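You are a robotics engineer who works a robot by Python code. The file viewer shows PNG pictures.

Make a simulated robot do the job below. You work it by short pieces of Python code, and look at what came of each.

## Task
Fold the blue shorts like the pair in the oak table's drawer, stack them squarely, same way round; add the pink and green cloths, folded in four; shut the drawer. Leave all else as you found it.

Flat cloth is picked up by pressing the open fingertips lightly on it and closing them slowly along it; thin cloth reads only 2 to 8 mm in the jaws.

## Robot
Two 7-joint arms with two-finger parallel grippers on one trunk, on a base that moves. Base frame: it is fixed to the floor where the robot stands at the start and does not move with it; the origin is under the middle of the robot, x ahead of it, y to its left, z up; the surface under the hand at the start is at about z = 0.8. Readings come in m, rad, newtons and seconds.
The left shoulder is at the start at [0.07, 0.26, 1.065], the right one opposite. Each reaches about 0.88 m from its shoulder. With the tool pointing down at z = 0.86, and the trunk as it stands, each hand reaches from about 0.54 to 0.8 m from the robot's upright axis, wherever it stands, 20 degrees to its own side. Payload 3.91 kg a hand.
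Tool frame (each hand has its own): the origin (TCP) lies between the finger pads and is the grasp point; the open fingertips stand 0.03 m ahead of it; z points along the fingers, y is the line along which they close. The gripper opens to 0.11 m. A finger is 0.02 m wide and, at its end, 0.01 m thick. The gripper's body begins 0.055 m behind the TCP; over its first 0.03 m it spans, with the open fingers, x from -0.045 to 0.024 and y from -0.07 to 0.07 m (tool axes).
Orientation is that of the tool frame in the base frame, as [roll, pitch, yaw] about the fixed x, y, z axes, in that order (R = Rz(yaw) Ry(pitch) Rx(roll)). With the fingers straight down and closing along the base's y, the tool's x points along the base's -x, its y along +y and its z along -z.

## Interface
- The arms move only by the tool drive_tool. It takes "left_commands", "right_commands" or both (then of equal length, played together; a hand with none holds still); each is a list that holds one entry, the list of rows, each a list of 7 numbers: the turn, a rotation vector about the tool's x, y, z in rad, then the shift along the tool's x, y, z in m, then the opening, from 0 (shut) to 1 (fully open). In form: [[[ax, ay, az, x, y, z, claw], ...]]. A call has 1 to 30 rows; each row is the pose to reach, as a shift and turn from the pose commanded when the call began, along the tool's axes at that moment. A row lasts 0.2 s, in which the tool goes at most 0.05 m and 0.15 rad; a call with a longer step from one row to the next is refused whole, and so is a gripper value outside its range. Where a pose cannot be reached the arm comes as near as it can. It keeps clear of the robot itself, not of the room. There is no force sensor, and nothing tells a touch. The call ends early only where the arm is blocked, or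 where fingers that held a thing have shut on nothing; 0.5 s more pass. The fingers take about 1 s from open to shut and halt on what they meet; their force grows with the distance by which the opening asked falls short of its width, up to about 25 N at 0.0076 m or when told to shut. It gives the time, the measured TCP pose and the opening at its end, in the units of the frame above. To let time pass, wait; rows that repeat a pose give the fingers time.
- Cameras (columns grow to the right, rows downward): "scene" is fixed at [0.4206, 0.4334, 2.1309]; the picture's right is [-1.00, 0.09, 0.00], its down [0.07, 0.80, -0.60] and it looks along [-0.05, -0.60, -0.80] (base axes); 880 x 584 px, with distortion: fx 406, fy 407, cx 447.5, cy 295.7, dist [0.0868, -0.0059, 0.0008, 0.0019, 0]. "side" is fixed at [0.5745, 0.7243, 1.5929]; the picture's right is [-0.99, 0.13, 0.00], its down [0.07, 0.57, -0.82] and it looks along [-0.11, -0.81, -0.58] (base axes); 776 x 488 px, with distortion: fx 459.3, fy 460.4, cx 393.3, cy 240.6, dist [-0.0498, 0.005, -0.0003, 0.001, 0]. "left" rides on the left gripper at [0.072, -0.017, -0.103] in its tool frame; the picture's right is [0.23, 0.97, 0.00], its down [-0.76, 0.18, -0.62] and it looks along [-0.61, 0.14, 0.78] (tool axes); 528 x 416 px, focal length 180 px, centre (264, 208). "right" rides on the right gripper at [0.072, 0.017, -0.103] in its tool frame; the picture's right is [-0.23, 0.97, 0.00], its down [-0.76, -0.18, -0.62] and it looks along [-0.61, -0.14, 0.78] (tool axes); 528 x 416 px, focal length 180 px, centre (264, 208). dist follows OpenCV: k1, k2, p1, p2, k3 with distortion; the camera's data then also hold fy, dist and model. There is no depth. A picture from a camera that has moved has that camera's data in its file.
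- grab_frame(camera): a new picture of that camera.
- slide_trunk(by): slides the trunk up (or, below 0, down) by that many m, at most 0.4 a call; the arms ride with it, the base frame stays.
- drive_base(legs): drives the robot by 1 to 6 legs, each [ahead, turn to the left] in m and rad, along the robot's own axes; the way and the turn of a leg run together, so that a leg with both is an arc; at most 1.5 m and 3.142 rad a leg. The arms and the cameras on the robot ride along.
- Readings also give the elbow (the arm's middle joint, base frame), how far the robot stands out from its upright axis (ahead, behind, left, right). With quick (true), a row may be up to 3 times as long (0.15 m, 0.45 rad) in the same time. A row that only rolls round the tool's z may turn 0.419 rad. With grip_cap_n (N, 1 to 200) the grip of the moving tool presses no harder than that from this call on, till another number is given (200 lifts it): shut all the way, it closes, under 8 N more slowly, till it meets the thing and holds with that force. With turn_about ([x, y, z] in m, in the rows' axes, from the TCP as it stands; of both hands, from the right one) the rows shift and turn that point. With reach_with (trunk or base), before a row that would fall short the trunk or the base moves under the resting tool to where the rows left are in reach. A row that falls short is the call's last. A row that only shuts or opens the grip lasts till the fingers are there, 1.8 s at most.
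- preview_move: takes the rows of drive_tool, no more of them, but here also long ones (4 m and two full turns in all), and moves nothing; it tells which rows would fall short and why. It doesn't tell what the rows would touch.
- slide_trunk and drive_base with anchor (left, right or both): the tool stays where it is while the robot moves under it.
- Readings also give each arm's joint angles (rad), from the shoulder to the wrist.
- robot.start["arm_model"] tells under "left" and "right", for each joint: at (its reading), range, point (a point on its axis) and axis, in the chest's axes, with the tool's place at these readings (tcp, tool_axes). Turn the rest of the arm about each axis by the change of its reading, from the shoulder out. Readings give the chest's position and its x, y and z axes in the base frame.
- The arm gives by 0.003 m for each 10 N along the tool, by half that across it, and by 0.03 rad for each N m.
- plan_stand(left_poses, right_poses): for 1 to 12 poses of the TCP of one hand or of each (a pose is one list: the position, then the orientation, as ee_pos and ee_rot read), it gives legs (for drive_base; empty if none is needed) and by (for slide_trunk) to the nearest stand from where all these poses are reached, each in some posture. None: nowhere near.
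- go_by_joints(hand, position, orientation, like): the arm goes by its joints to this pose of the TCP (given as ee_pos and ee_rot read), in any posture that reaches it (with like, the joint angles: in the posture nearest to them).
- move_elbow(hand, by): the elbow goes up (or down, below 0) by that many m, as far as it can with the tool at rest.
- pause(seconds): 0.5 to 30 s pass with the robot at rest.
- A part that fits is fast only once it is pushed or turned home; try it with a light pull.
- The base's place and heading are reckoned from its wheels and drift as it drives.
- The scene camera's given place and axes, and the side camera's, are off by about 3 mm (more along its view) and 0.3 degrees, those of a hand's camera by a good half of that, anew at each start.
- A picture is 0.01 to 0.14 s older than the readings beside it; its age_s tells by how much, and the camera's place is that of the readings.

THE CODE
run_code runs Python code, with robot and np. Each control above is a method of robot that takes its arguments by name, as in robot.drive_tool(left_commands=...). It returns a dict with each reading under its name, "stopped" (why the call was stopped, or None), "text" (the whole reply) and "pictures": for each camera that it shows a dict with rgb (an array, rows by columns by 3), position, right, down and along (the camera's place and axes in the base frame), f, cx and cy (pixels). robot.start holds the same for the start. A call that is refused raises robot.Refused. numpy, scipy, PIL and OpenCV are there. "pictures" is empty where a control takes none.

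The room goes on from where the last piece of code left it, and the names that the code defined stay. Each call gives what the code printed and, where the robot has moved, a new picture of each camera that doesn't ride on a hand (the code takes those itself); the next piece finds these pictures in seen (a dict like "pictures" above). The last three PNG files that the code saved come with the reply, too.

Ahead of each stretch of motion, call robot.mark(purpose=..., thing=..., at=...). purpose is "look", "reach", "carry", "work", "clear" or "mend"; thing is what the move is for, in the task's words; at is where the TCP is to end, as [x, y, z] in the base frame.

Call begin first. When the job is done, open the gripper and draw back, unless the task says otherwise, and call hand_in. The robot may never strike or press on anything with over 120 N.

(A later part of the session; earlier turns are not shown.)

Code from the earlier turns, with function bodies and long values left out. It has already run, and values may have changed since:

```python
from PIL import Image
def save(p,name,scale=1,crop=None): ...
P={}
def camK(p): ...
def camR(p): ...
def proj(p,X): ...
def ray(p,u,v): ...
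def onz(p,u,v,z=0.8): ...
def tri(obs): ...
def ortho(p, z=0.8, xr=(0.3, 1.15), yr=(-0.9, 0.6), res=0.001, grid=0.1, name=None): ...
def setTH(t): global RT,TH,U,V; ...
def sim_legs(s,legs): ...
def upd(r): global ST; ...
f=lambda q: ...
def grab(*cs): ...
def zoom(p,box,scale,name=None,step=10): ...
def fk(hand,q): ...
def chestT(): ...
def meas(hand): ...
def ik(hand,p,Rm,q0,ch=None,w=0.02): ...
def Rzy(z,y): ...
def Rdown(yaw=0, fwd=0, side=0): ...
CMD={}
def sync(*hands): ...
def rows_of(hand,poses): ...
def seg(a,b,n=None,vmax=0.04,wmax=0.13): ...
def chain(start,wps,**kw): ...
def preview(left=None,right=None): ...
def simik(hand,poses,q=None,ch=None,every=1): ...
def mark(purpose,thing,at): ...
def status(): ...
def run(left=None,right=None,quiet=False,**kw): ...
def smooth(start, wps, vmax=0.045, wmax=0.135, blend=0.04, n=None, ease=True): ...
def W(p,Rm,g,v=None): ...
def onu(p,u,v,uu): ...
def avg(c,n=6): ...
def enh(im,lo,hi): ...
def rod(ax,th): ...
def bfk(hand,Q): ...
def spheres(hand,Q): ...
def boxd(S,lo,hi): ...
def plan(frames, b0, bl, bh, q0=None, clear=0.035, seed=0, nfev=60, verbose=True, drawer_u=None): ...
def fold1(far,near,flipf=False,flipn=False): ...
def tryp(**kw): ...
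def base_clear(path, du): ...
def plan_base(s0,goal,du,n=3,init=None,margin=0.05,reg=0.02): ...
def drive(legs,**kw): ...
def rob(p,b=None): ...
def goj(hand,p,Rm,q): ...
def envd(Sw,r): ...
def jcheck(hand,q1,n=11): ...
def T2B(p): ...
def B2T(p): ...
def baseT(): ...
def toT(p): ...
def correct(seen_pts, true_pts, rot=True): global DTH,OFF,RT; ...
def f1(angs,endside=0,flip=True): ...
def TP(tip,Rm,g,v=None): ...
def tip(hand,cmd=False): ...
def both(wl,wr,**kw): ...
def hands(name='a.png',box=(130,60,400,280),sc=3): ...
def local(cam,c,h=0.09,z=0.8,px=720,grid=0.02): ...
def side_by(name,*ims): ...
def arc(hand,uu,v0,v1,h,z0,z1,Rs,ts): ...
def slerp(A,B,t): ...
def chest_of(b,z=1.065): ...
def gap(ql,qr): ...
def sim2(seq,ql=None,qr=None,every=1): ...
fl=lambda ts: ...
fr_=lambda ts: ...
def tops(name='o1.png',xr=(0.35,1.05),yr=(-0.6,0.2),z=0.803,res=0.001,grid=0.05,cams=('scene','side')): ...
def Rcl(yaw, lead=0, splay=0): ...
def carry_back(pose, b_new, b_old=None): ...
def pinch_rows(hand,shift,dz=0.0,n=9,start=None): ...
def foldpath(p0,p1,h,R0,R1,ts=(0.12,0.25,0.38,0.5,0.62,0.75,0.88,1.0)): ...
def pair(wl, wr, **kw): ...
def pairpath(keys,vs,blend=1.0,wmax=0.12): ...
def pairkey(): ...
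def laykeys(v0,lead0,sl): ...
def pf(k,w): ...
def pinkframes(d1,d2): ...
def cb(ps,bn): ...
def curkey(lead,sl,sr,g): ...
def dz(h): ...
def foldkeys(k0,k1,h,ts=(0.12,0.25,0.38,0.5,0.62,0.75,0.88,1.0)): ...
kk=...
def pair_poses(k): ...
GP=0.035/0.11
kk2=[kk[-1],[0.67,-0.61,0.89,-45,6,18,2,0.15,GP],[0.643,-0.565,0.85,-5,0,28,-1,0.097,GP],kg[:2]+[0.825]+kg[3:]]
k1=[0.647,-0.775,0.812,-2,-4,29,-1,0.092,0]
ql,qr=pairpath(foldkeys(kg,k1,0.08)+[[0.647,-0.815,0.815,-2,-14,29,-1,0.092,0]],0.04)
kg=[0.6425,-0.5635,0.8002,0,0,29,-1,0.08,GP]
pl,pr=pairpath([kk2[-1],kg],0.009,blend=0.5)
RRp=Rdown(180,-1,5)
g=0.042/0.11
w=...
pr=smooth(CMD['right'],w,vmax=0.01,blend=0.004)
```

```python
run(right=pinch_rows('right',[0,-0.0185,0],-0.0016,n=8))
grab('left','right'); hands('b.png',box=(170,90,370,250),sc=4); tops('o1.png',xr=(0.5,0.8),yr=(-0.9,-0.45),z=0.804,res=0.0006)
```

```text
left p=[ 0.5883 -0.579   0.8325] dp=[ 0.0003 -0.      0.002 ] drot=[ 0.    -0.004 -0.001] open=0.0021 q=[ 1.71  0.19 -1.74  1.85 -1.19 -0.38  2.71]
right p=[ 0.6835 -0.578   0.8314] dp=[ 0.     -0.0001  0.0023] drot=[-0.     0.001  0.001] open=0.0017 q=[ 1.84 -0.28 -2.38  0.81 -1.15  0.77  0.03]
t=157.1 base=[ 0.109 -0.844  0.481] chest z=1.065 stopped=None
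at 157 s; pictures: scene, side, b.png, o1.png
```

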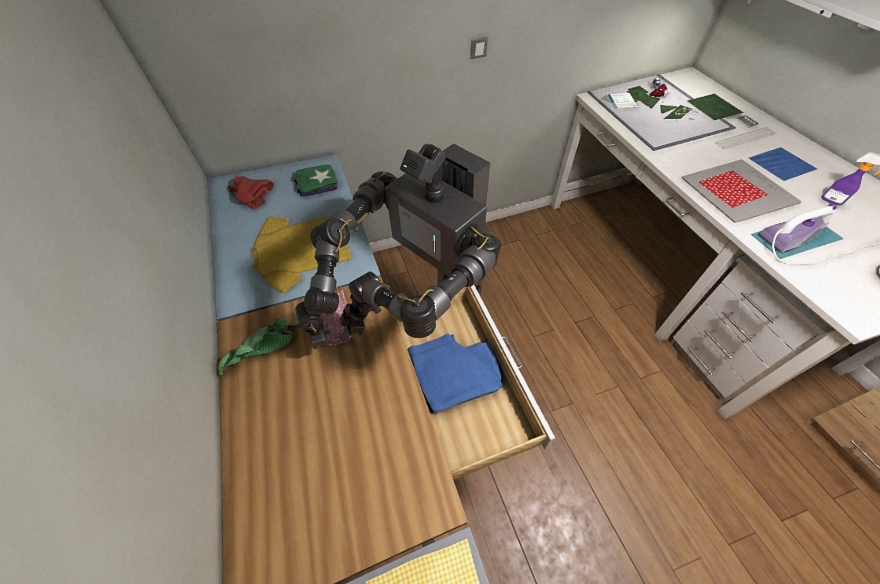

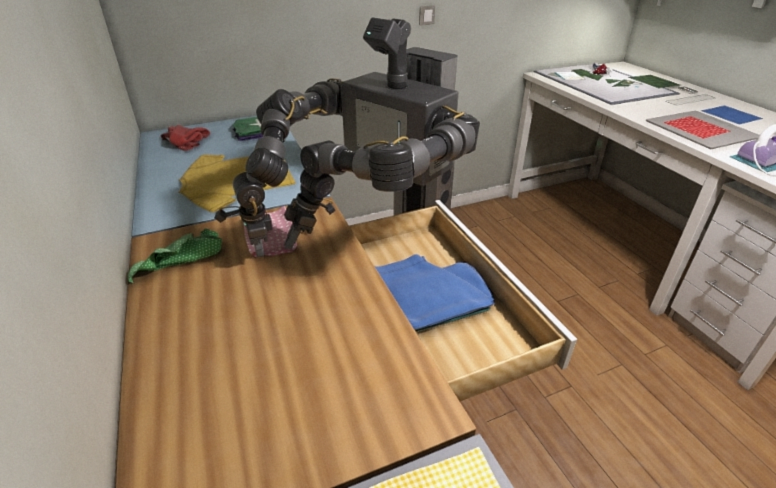

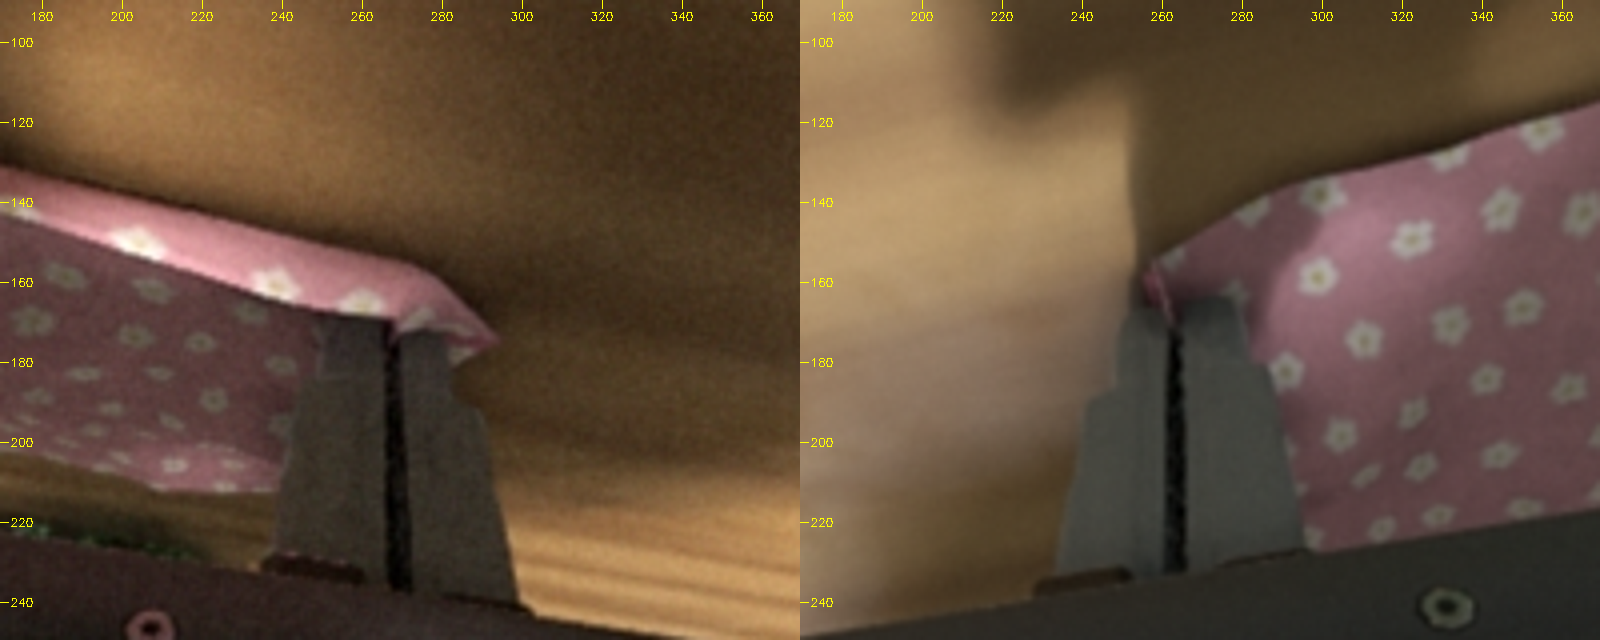

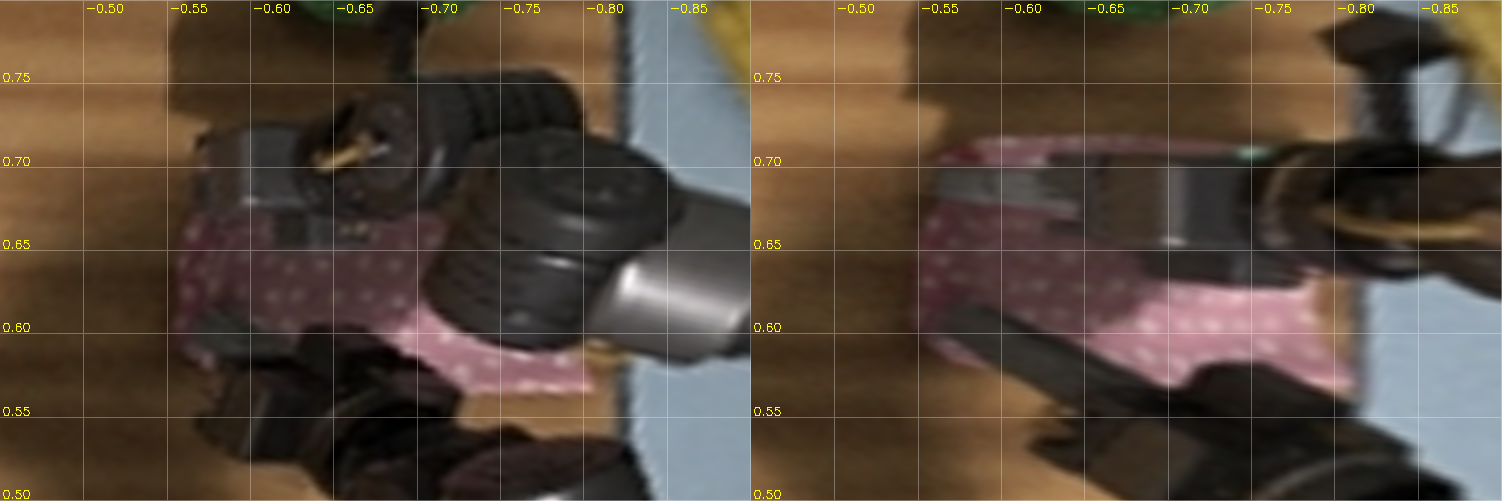

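```python
import inspect
status()
print(pairkey())
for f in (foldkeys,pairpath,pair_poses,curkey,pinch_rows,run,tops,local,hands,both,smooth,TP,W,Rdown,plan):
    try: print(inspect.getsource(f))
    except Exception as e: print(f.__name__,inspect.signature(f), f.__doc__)
```

```text
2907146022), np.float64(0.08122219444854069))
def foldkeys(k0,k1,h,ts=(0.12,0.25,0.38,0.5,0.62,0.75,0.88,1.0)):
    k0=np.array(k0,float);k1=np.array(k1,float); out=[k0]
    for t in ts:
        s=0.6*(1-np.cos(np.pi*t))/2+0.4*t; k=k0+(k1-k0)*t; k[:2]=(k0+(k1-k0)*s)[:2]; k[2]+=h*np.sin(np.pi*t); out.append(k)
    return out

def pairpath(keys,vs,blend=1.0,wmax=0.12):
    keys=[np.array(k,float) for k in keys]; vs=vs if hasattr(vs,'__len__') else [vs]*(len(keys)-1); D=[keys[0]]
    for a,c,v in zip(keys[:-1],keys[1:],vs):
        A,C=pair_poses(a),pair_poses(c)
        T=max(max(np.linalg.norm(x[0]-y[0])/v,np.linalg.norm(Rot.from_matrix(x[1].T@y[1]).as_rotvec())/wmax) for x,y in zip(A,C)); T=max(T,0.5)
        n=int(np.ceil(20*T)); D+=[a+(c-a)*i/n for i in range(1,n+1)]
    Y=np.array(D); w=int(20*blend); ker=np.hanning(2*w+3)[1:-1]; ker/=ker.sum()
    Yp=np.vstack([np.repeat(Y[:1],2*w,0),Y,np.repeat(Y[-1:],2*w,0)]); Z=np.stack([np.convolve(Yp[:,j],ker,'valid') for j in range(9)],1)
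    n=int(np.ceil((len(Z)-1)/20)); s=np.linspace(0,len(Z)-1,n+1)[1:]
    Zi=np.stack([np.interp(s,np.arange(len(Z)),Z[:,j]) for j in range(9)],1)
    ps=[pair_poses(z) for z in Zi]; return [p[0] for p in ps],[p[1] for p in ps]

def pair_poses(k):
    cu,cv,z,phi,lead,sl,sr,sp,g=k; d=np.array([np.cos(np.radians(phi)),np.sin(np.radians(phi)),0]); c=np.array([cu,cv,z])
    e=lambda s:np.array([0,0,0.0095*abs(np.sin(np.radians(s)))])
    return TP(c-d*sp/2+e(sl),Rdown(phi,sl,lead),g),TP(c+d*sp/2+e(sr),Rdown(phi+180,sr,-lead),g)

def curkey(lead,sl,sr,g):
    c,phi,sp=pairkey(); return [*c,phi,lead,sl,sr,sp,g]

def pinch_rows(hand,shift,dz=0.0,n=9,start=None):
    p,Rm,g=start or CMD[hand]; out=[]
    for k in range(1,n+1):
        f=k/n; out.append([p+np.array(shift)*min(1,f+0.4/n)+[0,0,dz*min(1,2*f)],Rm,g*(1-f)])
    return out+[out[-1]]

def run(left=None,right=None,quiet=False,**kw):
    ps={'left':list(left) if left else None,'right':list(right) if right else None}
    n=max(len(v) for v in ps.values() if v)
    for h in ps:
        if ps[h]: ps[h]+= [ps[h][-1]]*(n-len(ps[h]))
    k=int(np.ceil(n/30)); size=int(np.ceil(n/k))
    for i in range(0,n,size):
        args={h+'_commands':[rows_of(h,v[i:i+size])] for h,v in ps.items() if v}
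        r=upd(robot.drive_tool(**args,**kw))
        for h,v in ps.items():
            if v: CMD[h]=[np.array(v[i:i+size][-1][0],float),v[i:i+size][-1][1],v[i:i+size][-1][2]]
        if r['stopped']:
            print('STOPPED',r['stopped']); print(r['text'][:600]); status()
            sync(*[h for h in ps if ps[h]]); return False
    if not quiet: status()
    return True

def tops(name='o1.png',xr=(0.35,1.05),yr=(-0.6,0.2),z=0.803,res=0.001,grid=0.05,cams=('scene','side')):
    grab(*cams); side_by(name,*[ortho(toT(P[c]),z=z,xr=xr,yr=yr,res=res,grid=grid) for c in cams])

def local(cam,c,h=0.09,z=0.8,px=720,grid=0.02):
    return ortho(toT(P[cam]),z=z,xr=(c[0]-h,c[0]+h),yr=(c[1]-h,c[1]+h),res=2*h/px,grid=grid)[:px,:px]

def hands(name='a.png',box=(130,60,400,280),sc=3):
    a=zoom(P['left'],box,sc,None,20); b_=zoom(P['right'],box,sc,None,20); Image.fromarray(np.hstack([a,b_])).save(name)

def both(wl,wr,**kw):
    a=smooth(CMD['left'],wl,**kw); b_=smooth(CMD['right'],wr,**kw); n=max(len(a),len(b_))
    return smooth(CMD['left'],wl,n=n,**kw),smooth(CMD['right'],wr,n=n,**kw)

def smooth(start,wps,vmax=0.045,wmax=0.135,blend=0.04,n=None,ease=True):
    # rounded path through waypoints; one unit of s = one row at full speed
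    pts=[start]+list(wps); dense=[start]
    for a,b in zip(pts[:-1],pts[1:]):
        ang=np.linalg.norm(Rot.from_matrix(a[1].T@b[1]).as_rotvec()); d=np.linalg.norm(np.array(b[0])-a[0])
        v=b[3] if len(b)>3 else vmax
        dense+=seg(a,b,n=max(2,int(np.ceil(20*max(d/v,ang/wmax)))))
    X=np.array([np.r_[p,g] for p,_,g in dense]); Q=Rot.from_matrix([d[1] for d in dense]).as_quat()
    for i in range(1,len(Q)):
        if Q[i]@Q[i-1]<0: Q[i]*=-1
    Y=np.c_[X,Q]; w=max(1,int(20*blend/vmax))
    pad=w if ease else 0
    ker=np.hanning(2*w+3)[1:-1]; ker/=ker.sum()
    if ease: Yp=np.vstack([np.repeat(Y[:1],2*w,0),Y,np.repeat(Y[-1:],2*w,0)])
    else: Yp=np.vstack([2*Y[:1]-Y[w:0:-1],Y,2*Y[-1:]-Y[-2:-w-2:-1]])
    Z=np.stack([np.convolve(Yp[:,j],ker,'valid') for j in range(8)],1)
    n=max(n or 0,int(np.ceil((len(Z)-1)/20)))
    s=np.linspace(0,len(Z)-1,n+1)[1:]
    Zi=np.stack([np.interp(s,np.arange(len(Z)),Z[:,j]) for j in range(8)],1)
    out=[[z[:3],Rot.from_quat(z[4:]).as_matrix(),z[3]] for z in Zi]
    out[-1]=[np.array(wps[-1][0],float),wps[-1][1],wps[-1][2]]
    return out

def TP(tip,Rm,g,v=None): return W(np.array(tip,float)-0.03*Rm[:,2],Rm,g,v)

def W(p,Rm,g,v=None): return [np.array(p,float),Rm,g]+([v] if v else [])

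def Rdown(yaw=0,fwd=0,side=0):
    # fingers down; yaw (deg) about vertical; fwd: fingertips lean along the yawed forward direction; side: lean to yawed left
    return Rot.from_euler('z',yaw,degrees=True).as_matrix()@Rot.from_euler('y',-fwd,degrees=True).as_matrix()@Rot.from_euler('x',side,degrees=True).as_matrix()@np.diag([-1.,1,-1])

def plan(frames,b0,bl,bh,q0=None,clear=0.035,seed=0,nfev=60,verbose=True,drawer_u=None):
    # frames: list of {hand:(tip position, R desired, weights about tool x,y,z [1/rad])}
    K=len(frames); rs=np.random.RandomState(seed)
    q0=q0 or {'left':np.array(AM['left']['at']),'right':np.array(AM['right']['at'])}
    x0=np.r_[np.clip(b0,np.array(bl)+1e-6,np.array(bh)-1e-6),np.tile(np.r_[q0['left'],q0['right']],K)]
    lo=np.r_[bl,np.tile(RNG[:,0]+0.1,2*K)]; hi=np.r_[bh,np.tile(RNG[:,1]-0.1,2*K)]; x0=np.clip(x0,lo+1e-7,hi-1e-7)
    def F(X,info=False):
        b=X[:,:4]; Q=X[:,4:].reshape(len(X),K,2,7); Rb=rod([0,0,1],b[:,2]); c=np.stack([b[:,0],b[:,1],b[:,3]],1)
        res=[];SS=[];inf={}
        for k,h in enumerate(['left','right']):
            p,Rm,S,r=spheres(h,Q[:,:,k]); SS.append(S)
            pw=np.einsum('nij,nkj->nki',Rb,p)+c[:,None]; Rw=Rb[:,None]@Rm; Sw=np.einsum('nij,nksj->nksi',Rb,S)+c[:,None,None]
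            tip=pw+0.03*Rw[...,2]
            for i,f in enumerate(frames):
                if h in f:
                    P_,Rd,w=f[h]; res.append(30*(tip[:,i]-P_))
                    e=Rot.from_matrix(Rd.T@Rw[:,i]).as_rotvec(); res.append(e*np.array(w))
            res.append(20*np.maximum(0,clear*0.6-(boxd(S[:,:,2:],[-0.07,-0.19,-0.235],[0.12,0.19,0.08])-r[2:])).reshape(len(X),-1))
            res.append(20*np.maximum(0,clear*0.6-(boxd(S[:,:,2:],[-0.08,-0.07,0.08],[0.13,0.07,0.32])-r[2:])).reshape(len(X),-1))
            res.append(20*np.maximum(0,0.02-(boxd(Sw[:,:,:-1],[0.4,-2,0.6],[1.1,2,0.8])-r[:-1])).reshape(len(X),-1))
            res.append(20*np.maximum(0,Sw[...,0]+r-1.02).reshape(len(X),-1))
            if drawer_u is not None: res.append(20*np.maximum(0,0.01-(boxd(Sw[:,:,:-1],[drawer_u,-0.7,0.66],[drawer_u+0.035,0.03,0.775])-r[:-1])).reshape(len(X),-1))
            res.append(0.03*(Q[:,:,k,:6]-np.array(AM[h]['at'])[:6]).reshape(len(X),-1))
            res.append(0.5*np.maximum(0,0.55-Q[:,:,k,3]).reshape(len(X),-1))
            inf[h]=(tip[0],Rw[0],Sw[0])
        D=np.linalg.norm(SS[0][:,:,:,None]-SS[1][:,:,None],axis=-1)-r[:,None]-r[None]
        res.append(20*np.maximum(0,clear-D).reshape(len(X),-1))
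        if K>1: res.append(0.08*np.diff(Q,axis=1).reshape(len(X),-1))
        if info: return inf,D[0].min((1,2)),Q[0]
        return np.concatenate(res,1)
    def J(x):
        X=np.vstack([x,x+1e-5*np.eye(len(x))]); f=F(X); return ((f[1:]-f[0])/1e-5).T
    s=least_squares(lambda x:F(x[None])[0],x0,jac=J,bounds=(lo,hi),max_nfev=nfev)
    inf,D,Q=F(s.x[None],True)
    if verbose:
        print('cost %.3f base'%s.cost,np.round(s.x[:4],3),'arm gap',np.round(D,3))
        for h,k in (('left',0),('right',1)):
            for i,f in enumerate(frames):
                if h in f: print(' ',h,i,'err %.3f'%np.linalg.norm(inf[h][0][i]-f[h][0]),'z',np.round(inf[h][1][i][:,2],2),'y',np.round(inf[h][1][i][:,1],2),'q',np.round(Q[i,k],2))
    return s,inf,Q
at 157 s; pictures: none, as the robot has not moved
```

```python
status()
print(pairkey())
tops('o1.png',xr=(0.45,1.05),yr=(-0.9,-0.4),res=0.0008)
grab('left','right'); hands('a.png')
Image.fromarray(P['side']['rgb']).save('b.png')
k0=curkey(-2,29,-1,0)
print(np.round(k0,4)); 
pl,pr=pair_poses(k0); print(np.round(pl[0]-CMD['left'][0],4),np.round(pr[0]-CMD['right'][0],4))
```

```text
left p=[ 0.5883 -0.579   0.8325] dp=[ 0.0003 -0.      0.002 ] drot=[ 0.    -0.004 -0.001] open=0.0021 q=[ 1.71  0.19 -1.74  1.85 -1.19 -0.38  2.71]
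right p=[ 0.6835 -0.578   0.8314] dp=[ 0.     -0.0001  0.0023] drot=[-0.     0.001  0.001] open=0.0017 q=[ 1.84 -0.28 -2.38  0.81 -1.15  0.77  0.03]
t=157.1 base=[ 0.109 -0.844  0.481] chest z=1.065 stopped=None
(array([ 0.6434, -0.5798,  0.8039]), np.float64(-1.1337042907146022), np.float64(0.08122219444854069))
[ 0.6434 -0.5798  0.8039 -1.1337 -2.     29.     -1.      0.0812  0.    ]
[0.0004 0.0013 0.0042] [ 0.0001 -0.0017  0.005 ]
at 157 s; pictures: o1.png, a.png, b.png
```

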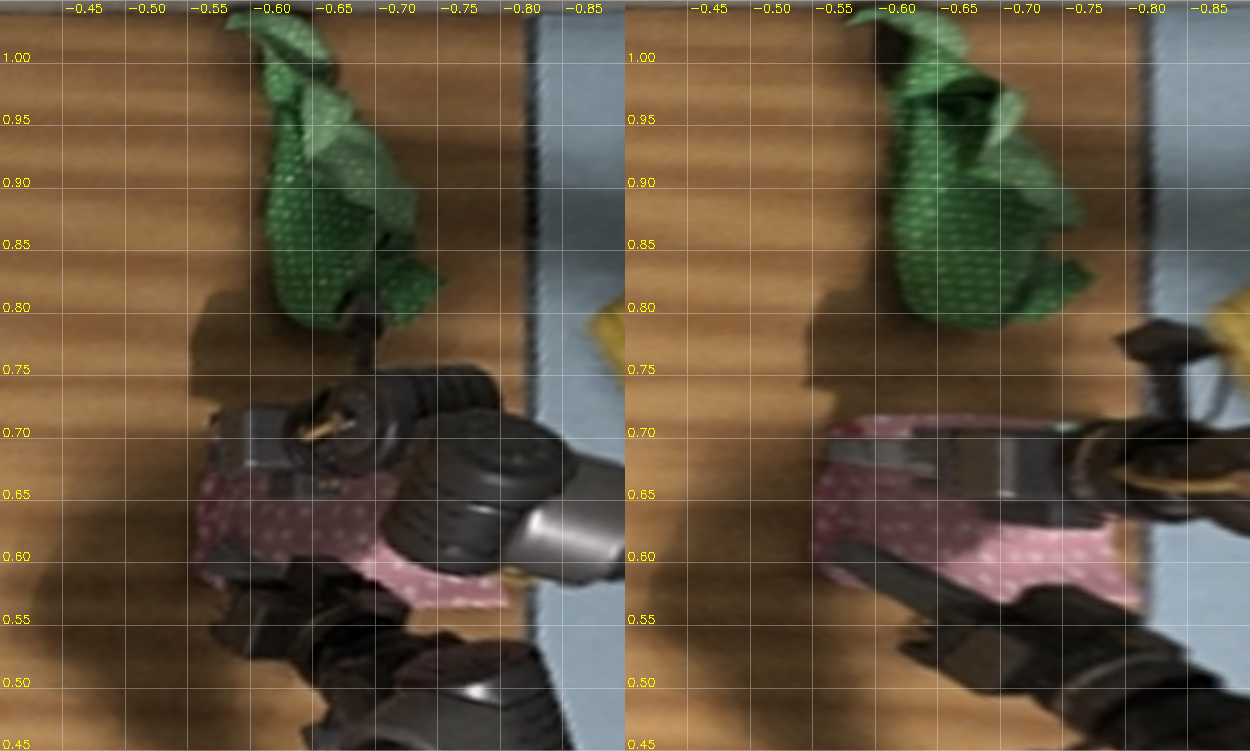

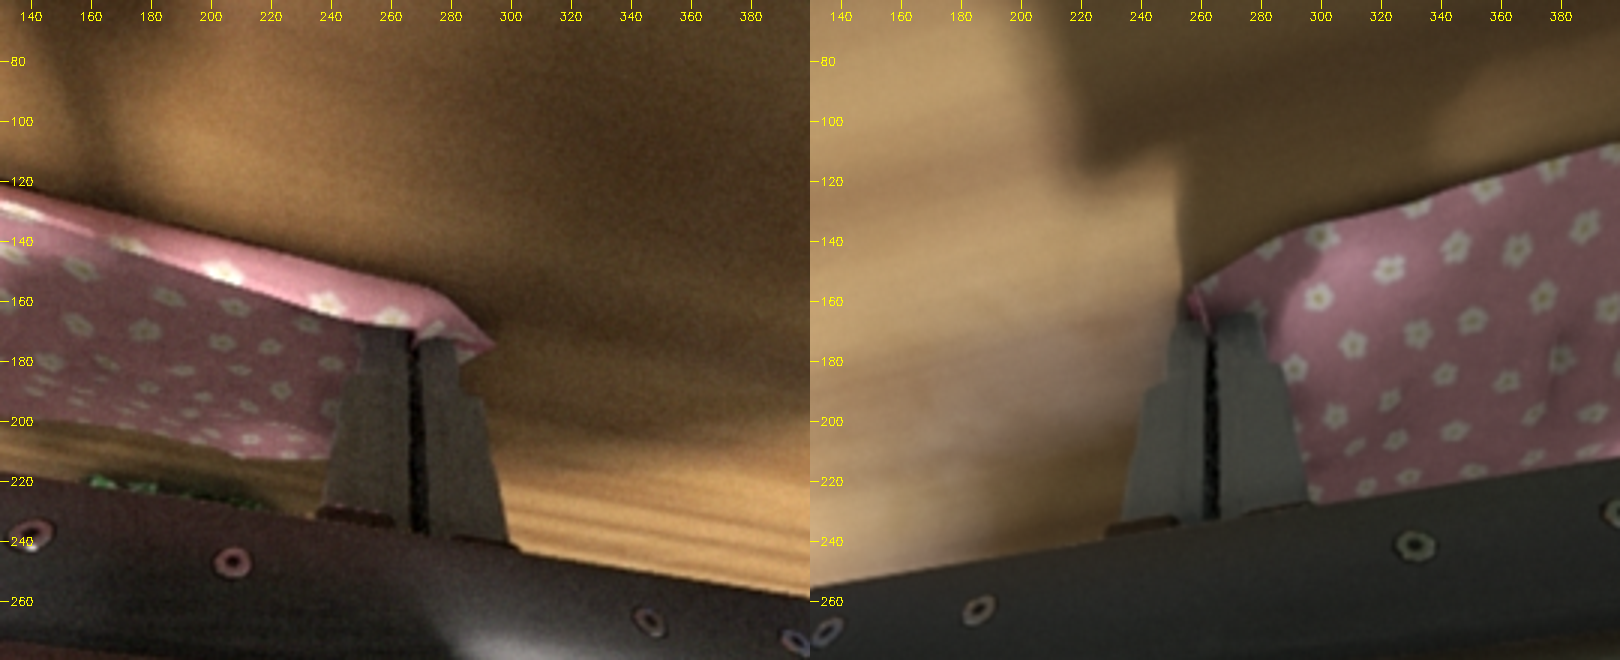

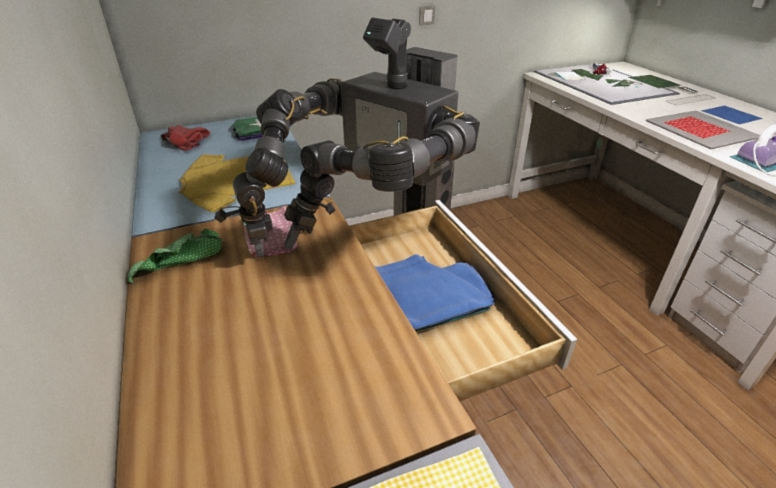

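```python
k0=curkey(-2,29,-1,0); k0[2]=0.8015
k1=[0.644,-0.768,0.812,-1,-4,29,-1,0.081,0]
keys=foldkeys(k0,k1,0.078)
print(np.round(np.array(keys)[:,:3],3))
L,Rr=pairpath(keys[:7],0.024,blend=0.7)
mark('work','pink cloth',[0.644,-0.768,0.84])
if tryp(left=L,right=Rr):
    run(left=L,right=Rr)
    tops('o1.png',xr=(0.45,0.85),yr=(-0.9,-0.5),res=0.0006)
    grab('left','right'); side_by('a.png',zoom(P['left'],(0,0,528,416),1.6,None,40),zoom(P['right'],(0,0,528,416),1.6,None,40))
    Image.fromarray(zoom(P['side'],(200,160,360,290),6,None,20)).save('b.png')
```

```text
[[ 0.643 -0.58   0.802]
 [ 0.643 -0.593  0.831]
 [ 0.644 -0.615  0.859]
 [ 0.644 -0.644  0.878]
 [ 0.644 -0.674  0.885]
 [ 0.644 -0.704  0.881]
 [ 0.644 -0.733  0.865]
 [ 0.644 -0.755  0.839]
 [ 0.644 -0.768  0.812]]
10 every row is in reach
left p=[ 0.589  -0.73    0.8951] dp=[ 0.0001 -0.0001 -0.0002] drot=[ 0.    -0.002 -0.004] open=0.0021 q=[ 1.85 -0.13 -1.64  1.76 -1.26 -0.24  2.96]
right p=[ 0.6838 -0.7311  0.8948] dp=[-0.0001  0.0004  0.0002] drot=[-0.004 -0.003 -0.001] open=0.0017 q=[ 2.05  0.25 -2.1   1.57 -1.24  0.46  0.2 ]
t=159.5 base=[ 0.109 -0.844  0.481] chest z=1.064 stopped=None
Traceback (most recent call last):
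  File "code77", line 10, in <module>
    grab('left','right'); side_by('a.png',zoom(P['left'],(0,0,528,416),1.6,None,40),zoom(P['right'],(0,0,528,416),1.6,None,40))
                                          ~~~~^^^^^^^^^^^^^^^^^^^^^^^^^^^^^^^^^^^^^
  File "code6", line 3, in zoom
    im=Image.fromarray(p['rgb']).crop(box); im=im.resize((im.width*scale,im.height*scale),Image.BICUBIC)
                                               ~~~~~~~~~^^^^^^^^^^^^^^^^^^^^^^^^^^^^^^^^^^^^^^^^^^^^^^^^
TypeError: 'float' object cannot be interpreted as an integer
at 160 s; pictures: scene, side, o1.png
```

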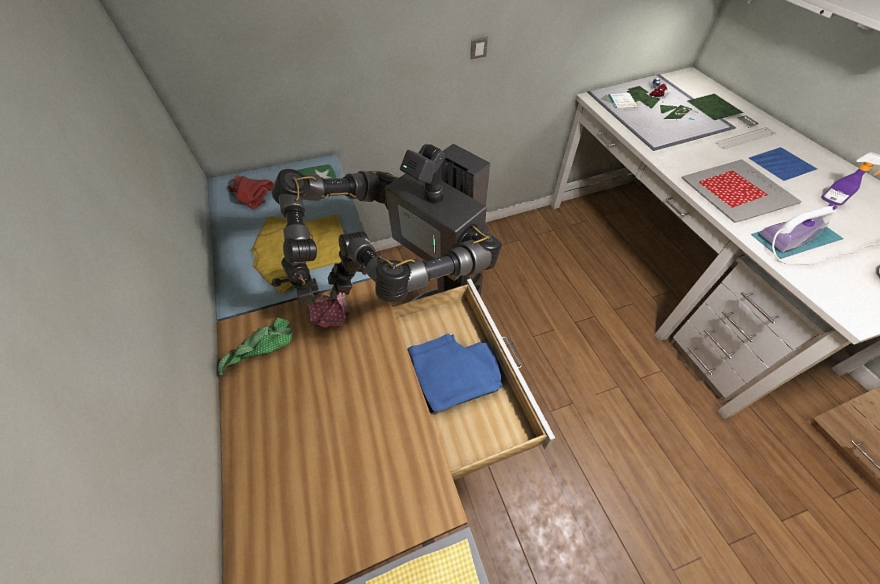

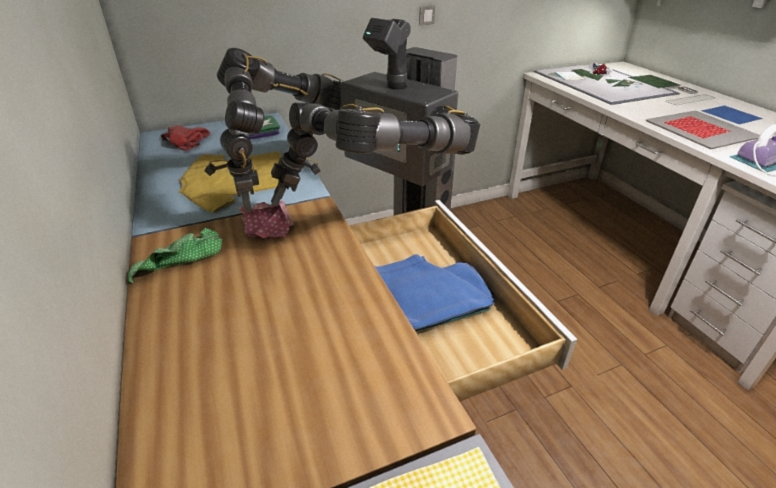

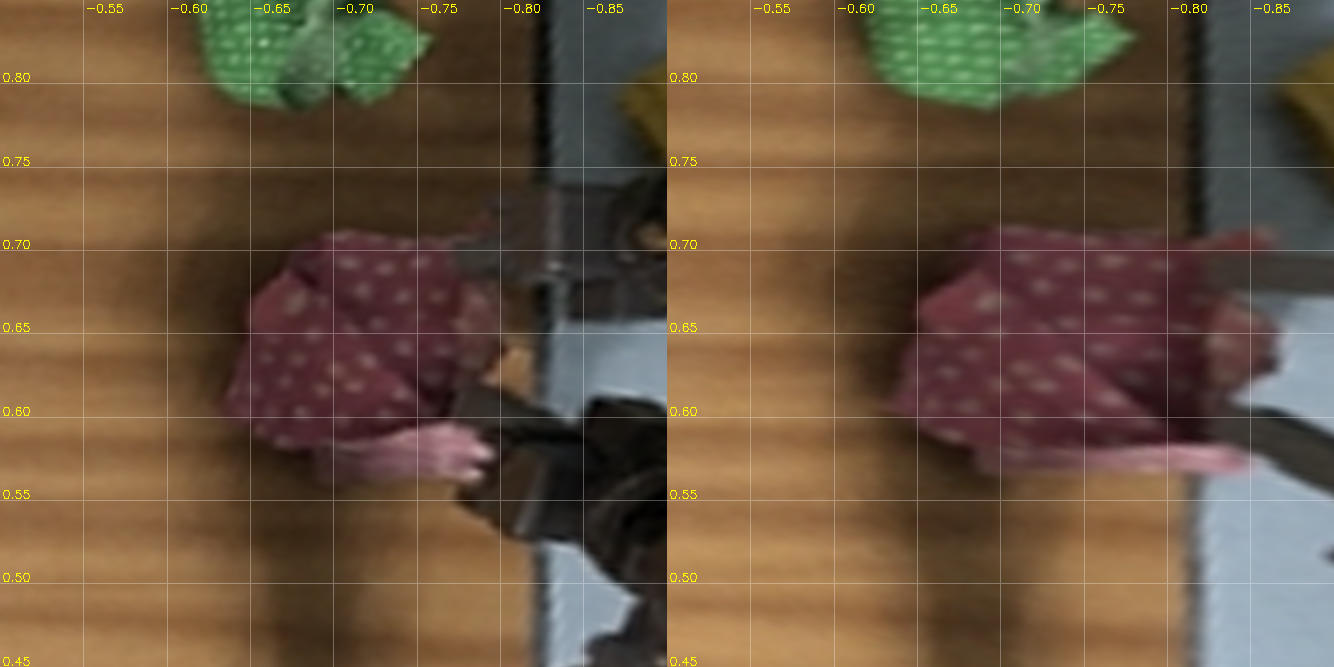

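```python
grab('left','right'); Image.fromarray(np.hstack([enh(zoom(P['left'],(60,40,460,300),2,None,40)) if False else zoom(P['left'],(60,40,460,300),2,None,40),zoom(P['right'],(60,40,460,300),2,None,40)])).save('a.png')
Image.fromarray(zoom(P['side'],(200,160,360,290),6,None,20)).save('b.png')
side_by('o1.png',local('left',(0.64,-0.74),h=0.12,z=0.803),local('right',(0.64,-0.74),h=0.12,z=0.803))
```

```text
at 160 s; pictures: a.png, b.png, o1.png
```

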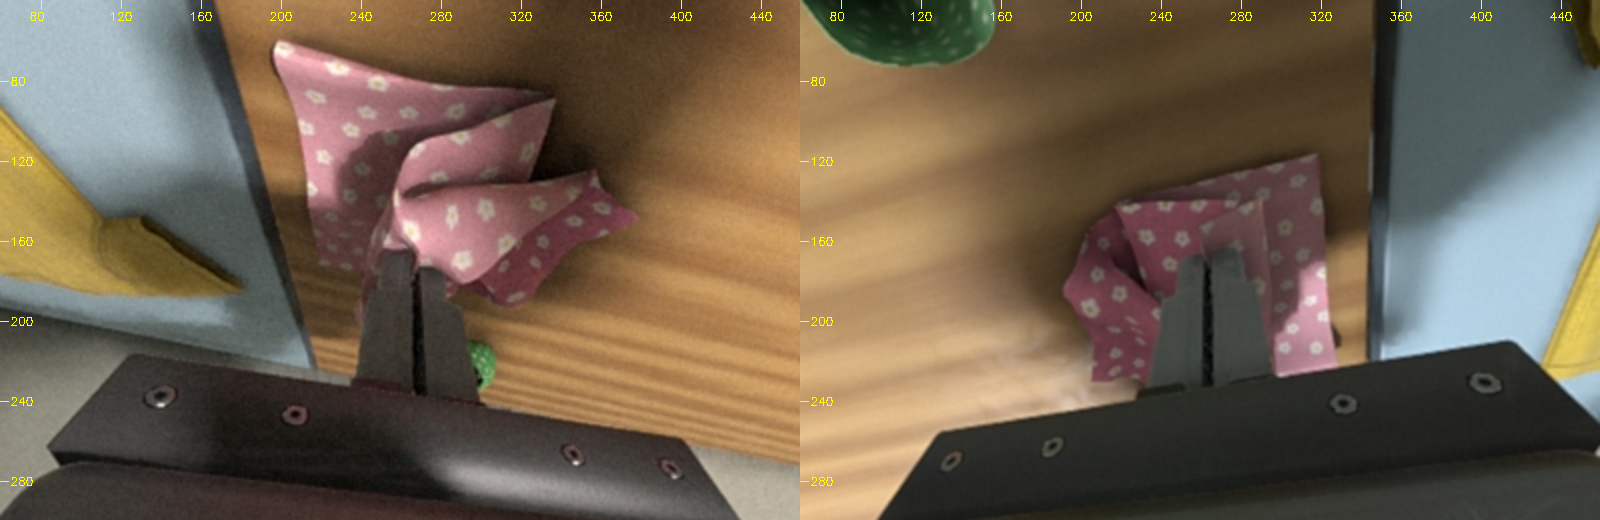

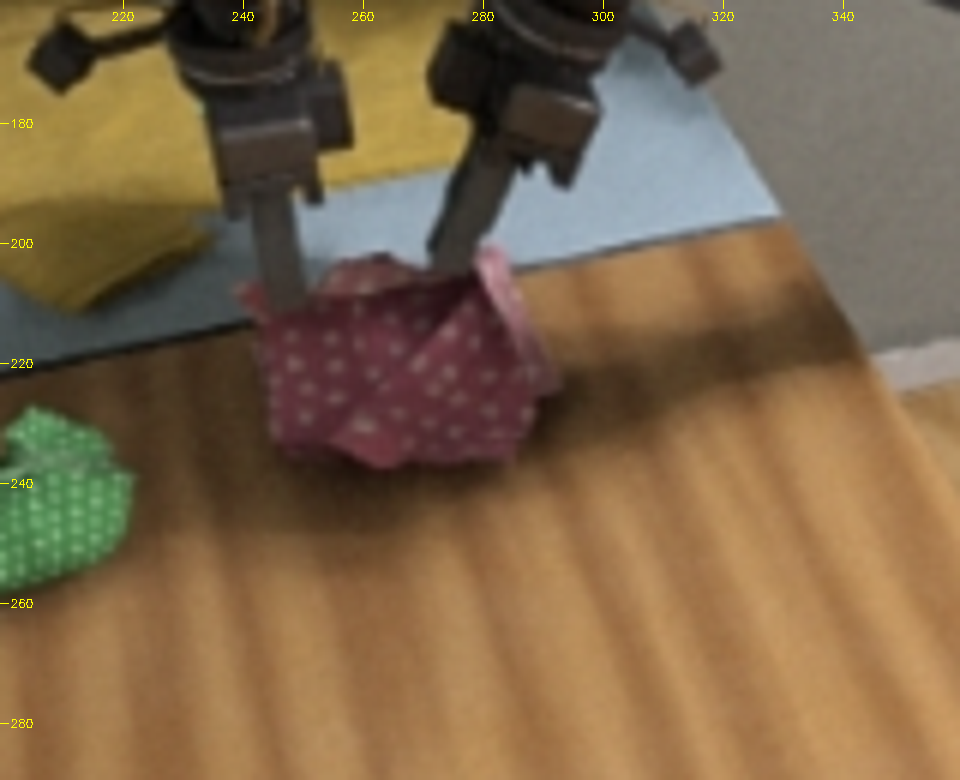

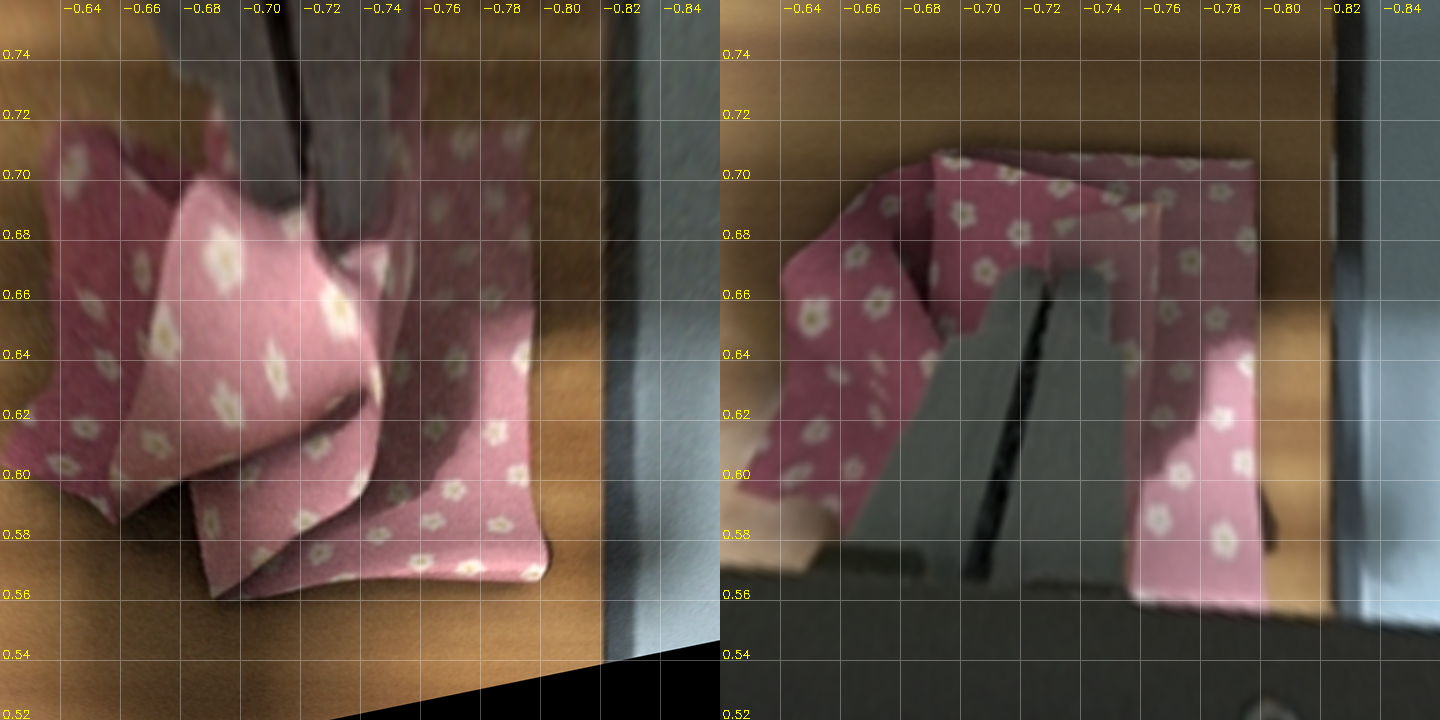

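```python
for c in ('left','right','side','scene'): P[c]=avg(c,6)
Image.fromarray(np.hstack([enh(zoom(P['left'],(190,50,390,210),4,None,20),0,230),enh(zoom(P['right'],(170,90,370,250),4,None,20),0,190)])).save('a.png')
Image.fromarray(np.hstack([enh(zoom(P['side'],(230,190,305,250),11,None,10),0,170),enh(zoom(P['scene'],(295,280,360,335),12,None,10),0,170)])).save('b.png')
```

```text
at 160 s; pictures: a.png, b.png
```

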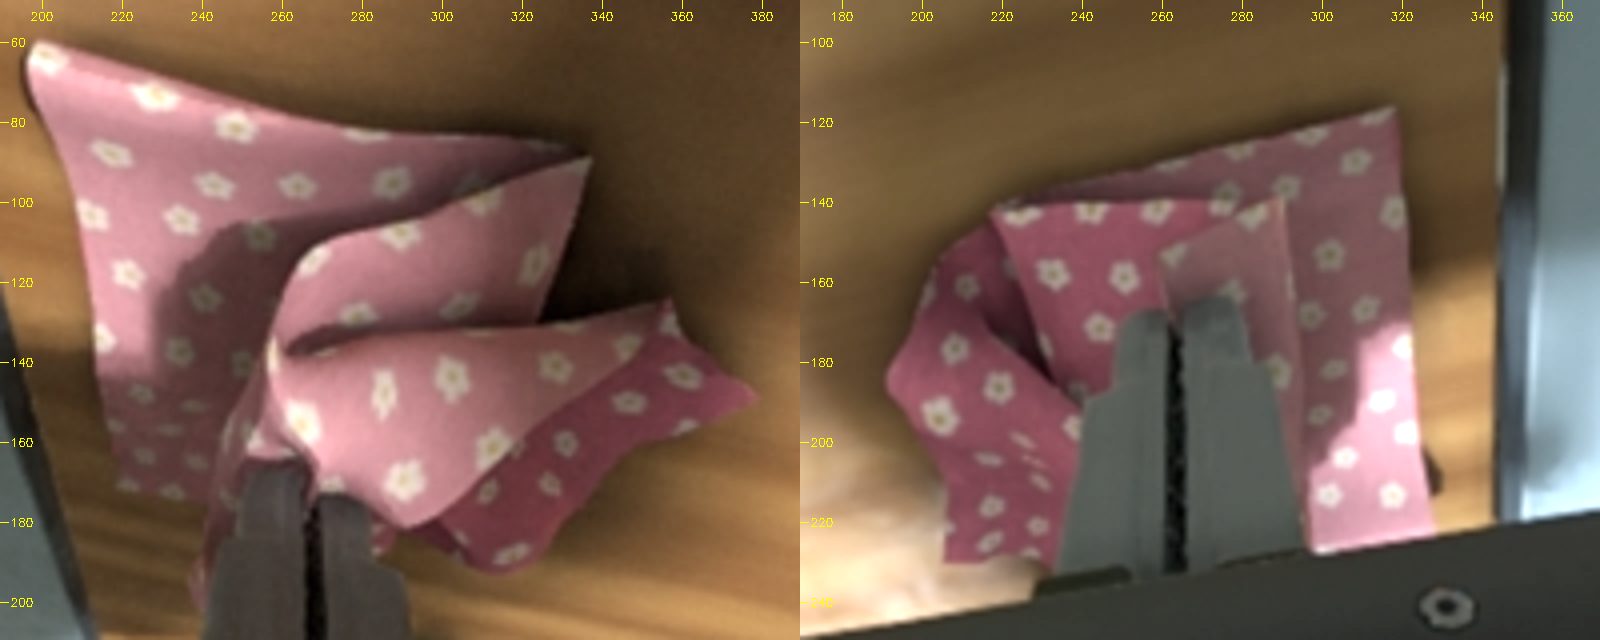

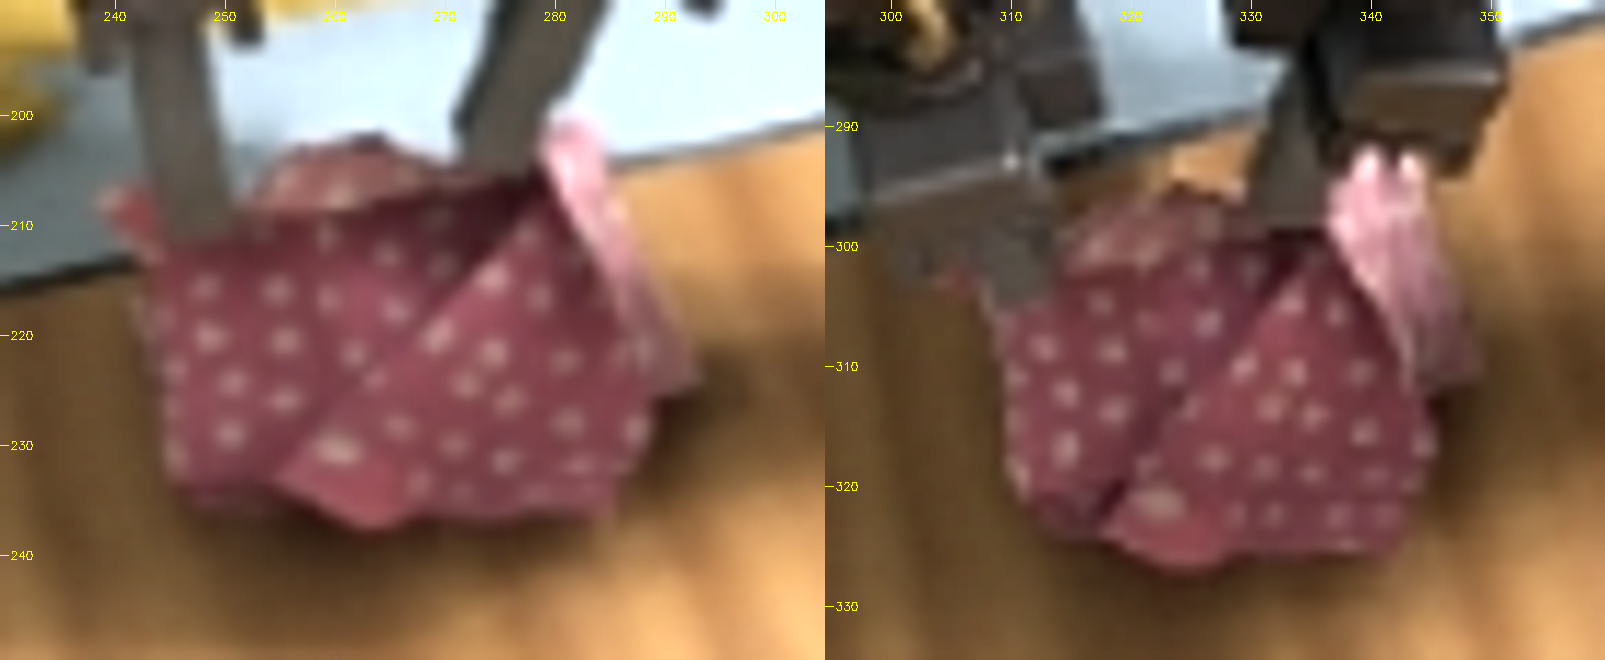

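```python
k0=curkey(-3.5,29,-1,0); print(np.round(k0,4))
keys=[k0,[0.643,-0.755,0.839,-1,-4,29,-1,0.083,0],[0.642,-0.768,0.812,-1,-4,29,-1,0.085,0]]
L,Rr=pairpath(keys,0.018,blend=0.7)
mark('work','pink cloth',[0.642,-0.768,0.842])
if tryp(left=L,right=Rr):
    run(left=L,right=Rr)
    grab('left','right','side')
    Image.fromarray(np.hstack([enh(zoom(P['left'],(150,60,416,273),3,None,20),0,230),enh(zoom(P['right'],(110,60,376,273),3,None,20),0,190)])).save('a.png')
    tops('o1.png',xr=(0.5,0.8),yr=(-0.88,-0.56),res=0.0005)
```

```text
[ 0.644  -0.7326  0.8669 -0.6872 -3.5    29.     -1.      0.081   0.    ]
6 every row is in reach
left p=[ 0.585  -0.7649  0.8431] dp=[-0.0001 -0.      0.0003] drot=[-0.002  0.    -0.003] open=0.0021 q=[ 1.75 -0.23 -1.7   1.72 -1.24 -0.34  2.98]
right p=[ 0.6841 -0.7666  0.842 ] dp=[ 0.0001  0.     -0.0001] drot=[-0.004  0.001 -0.001] open=0.0017 q=[ 1.97  0.33 -2.13  1.68 -1.2   0.33  0.22]
t=161.4 base=[ 0.109 -0.844  0.481] chest z=1.065 stopped=None
at 161 s; pictures: scene, side, a.png, o1.png
```

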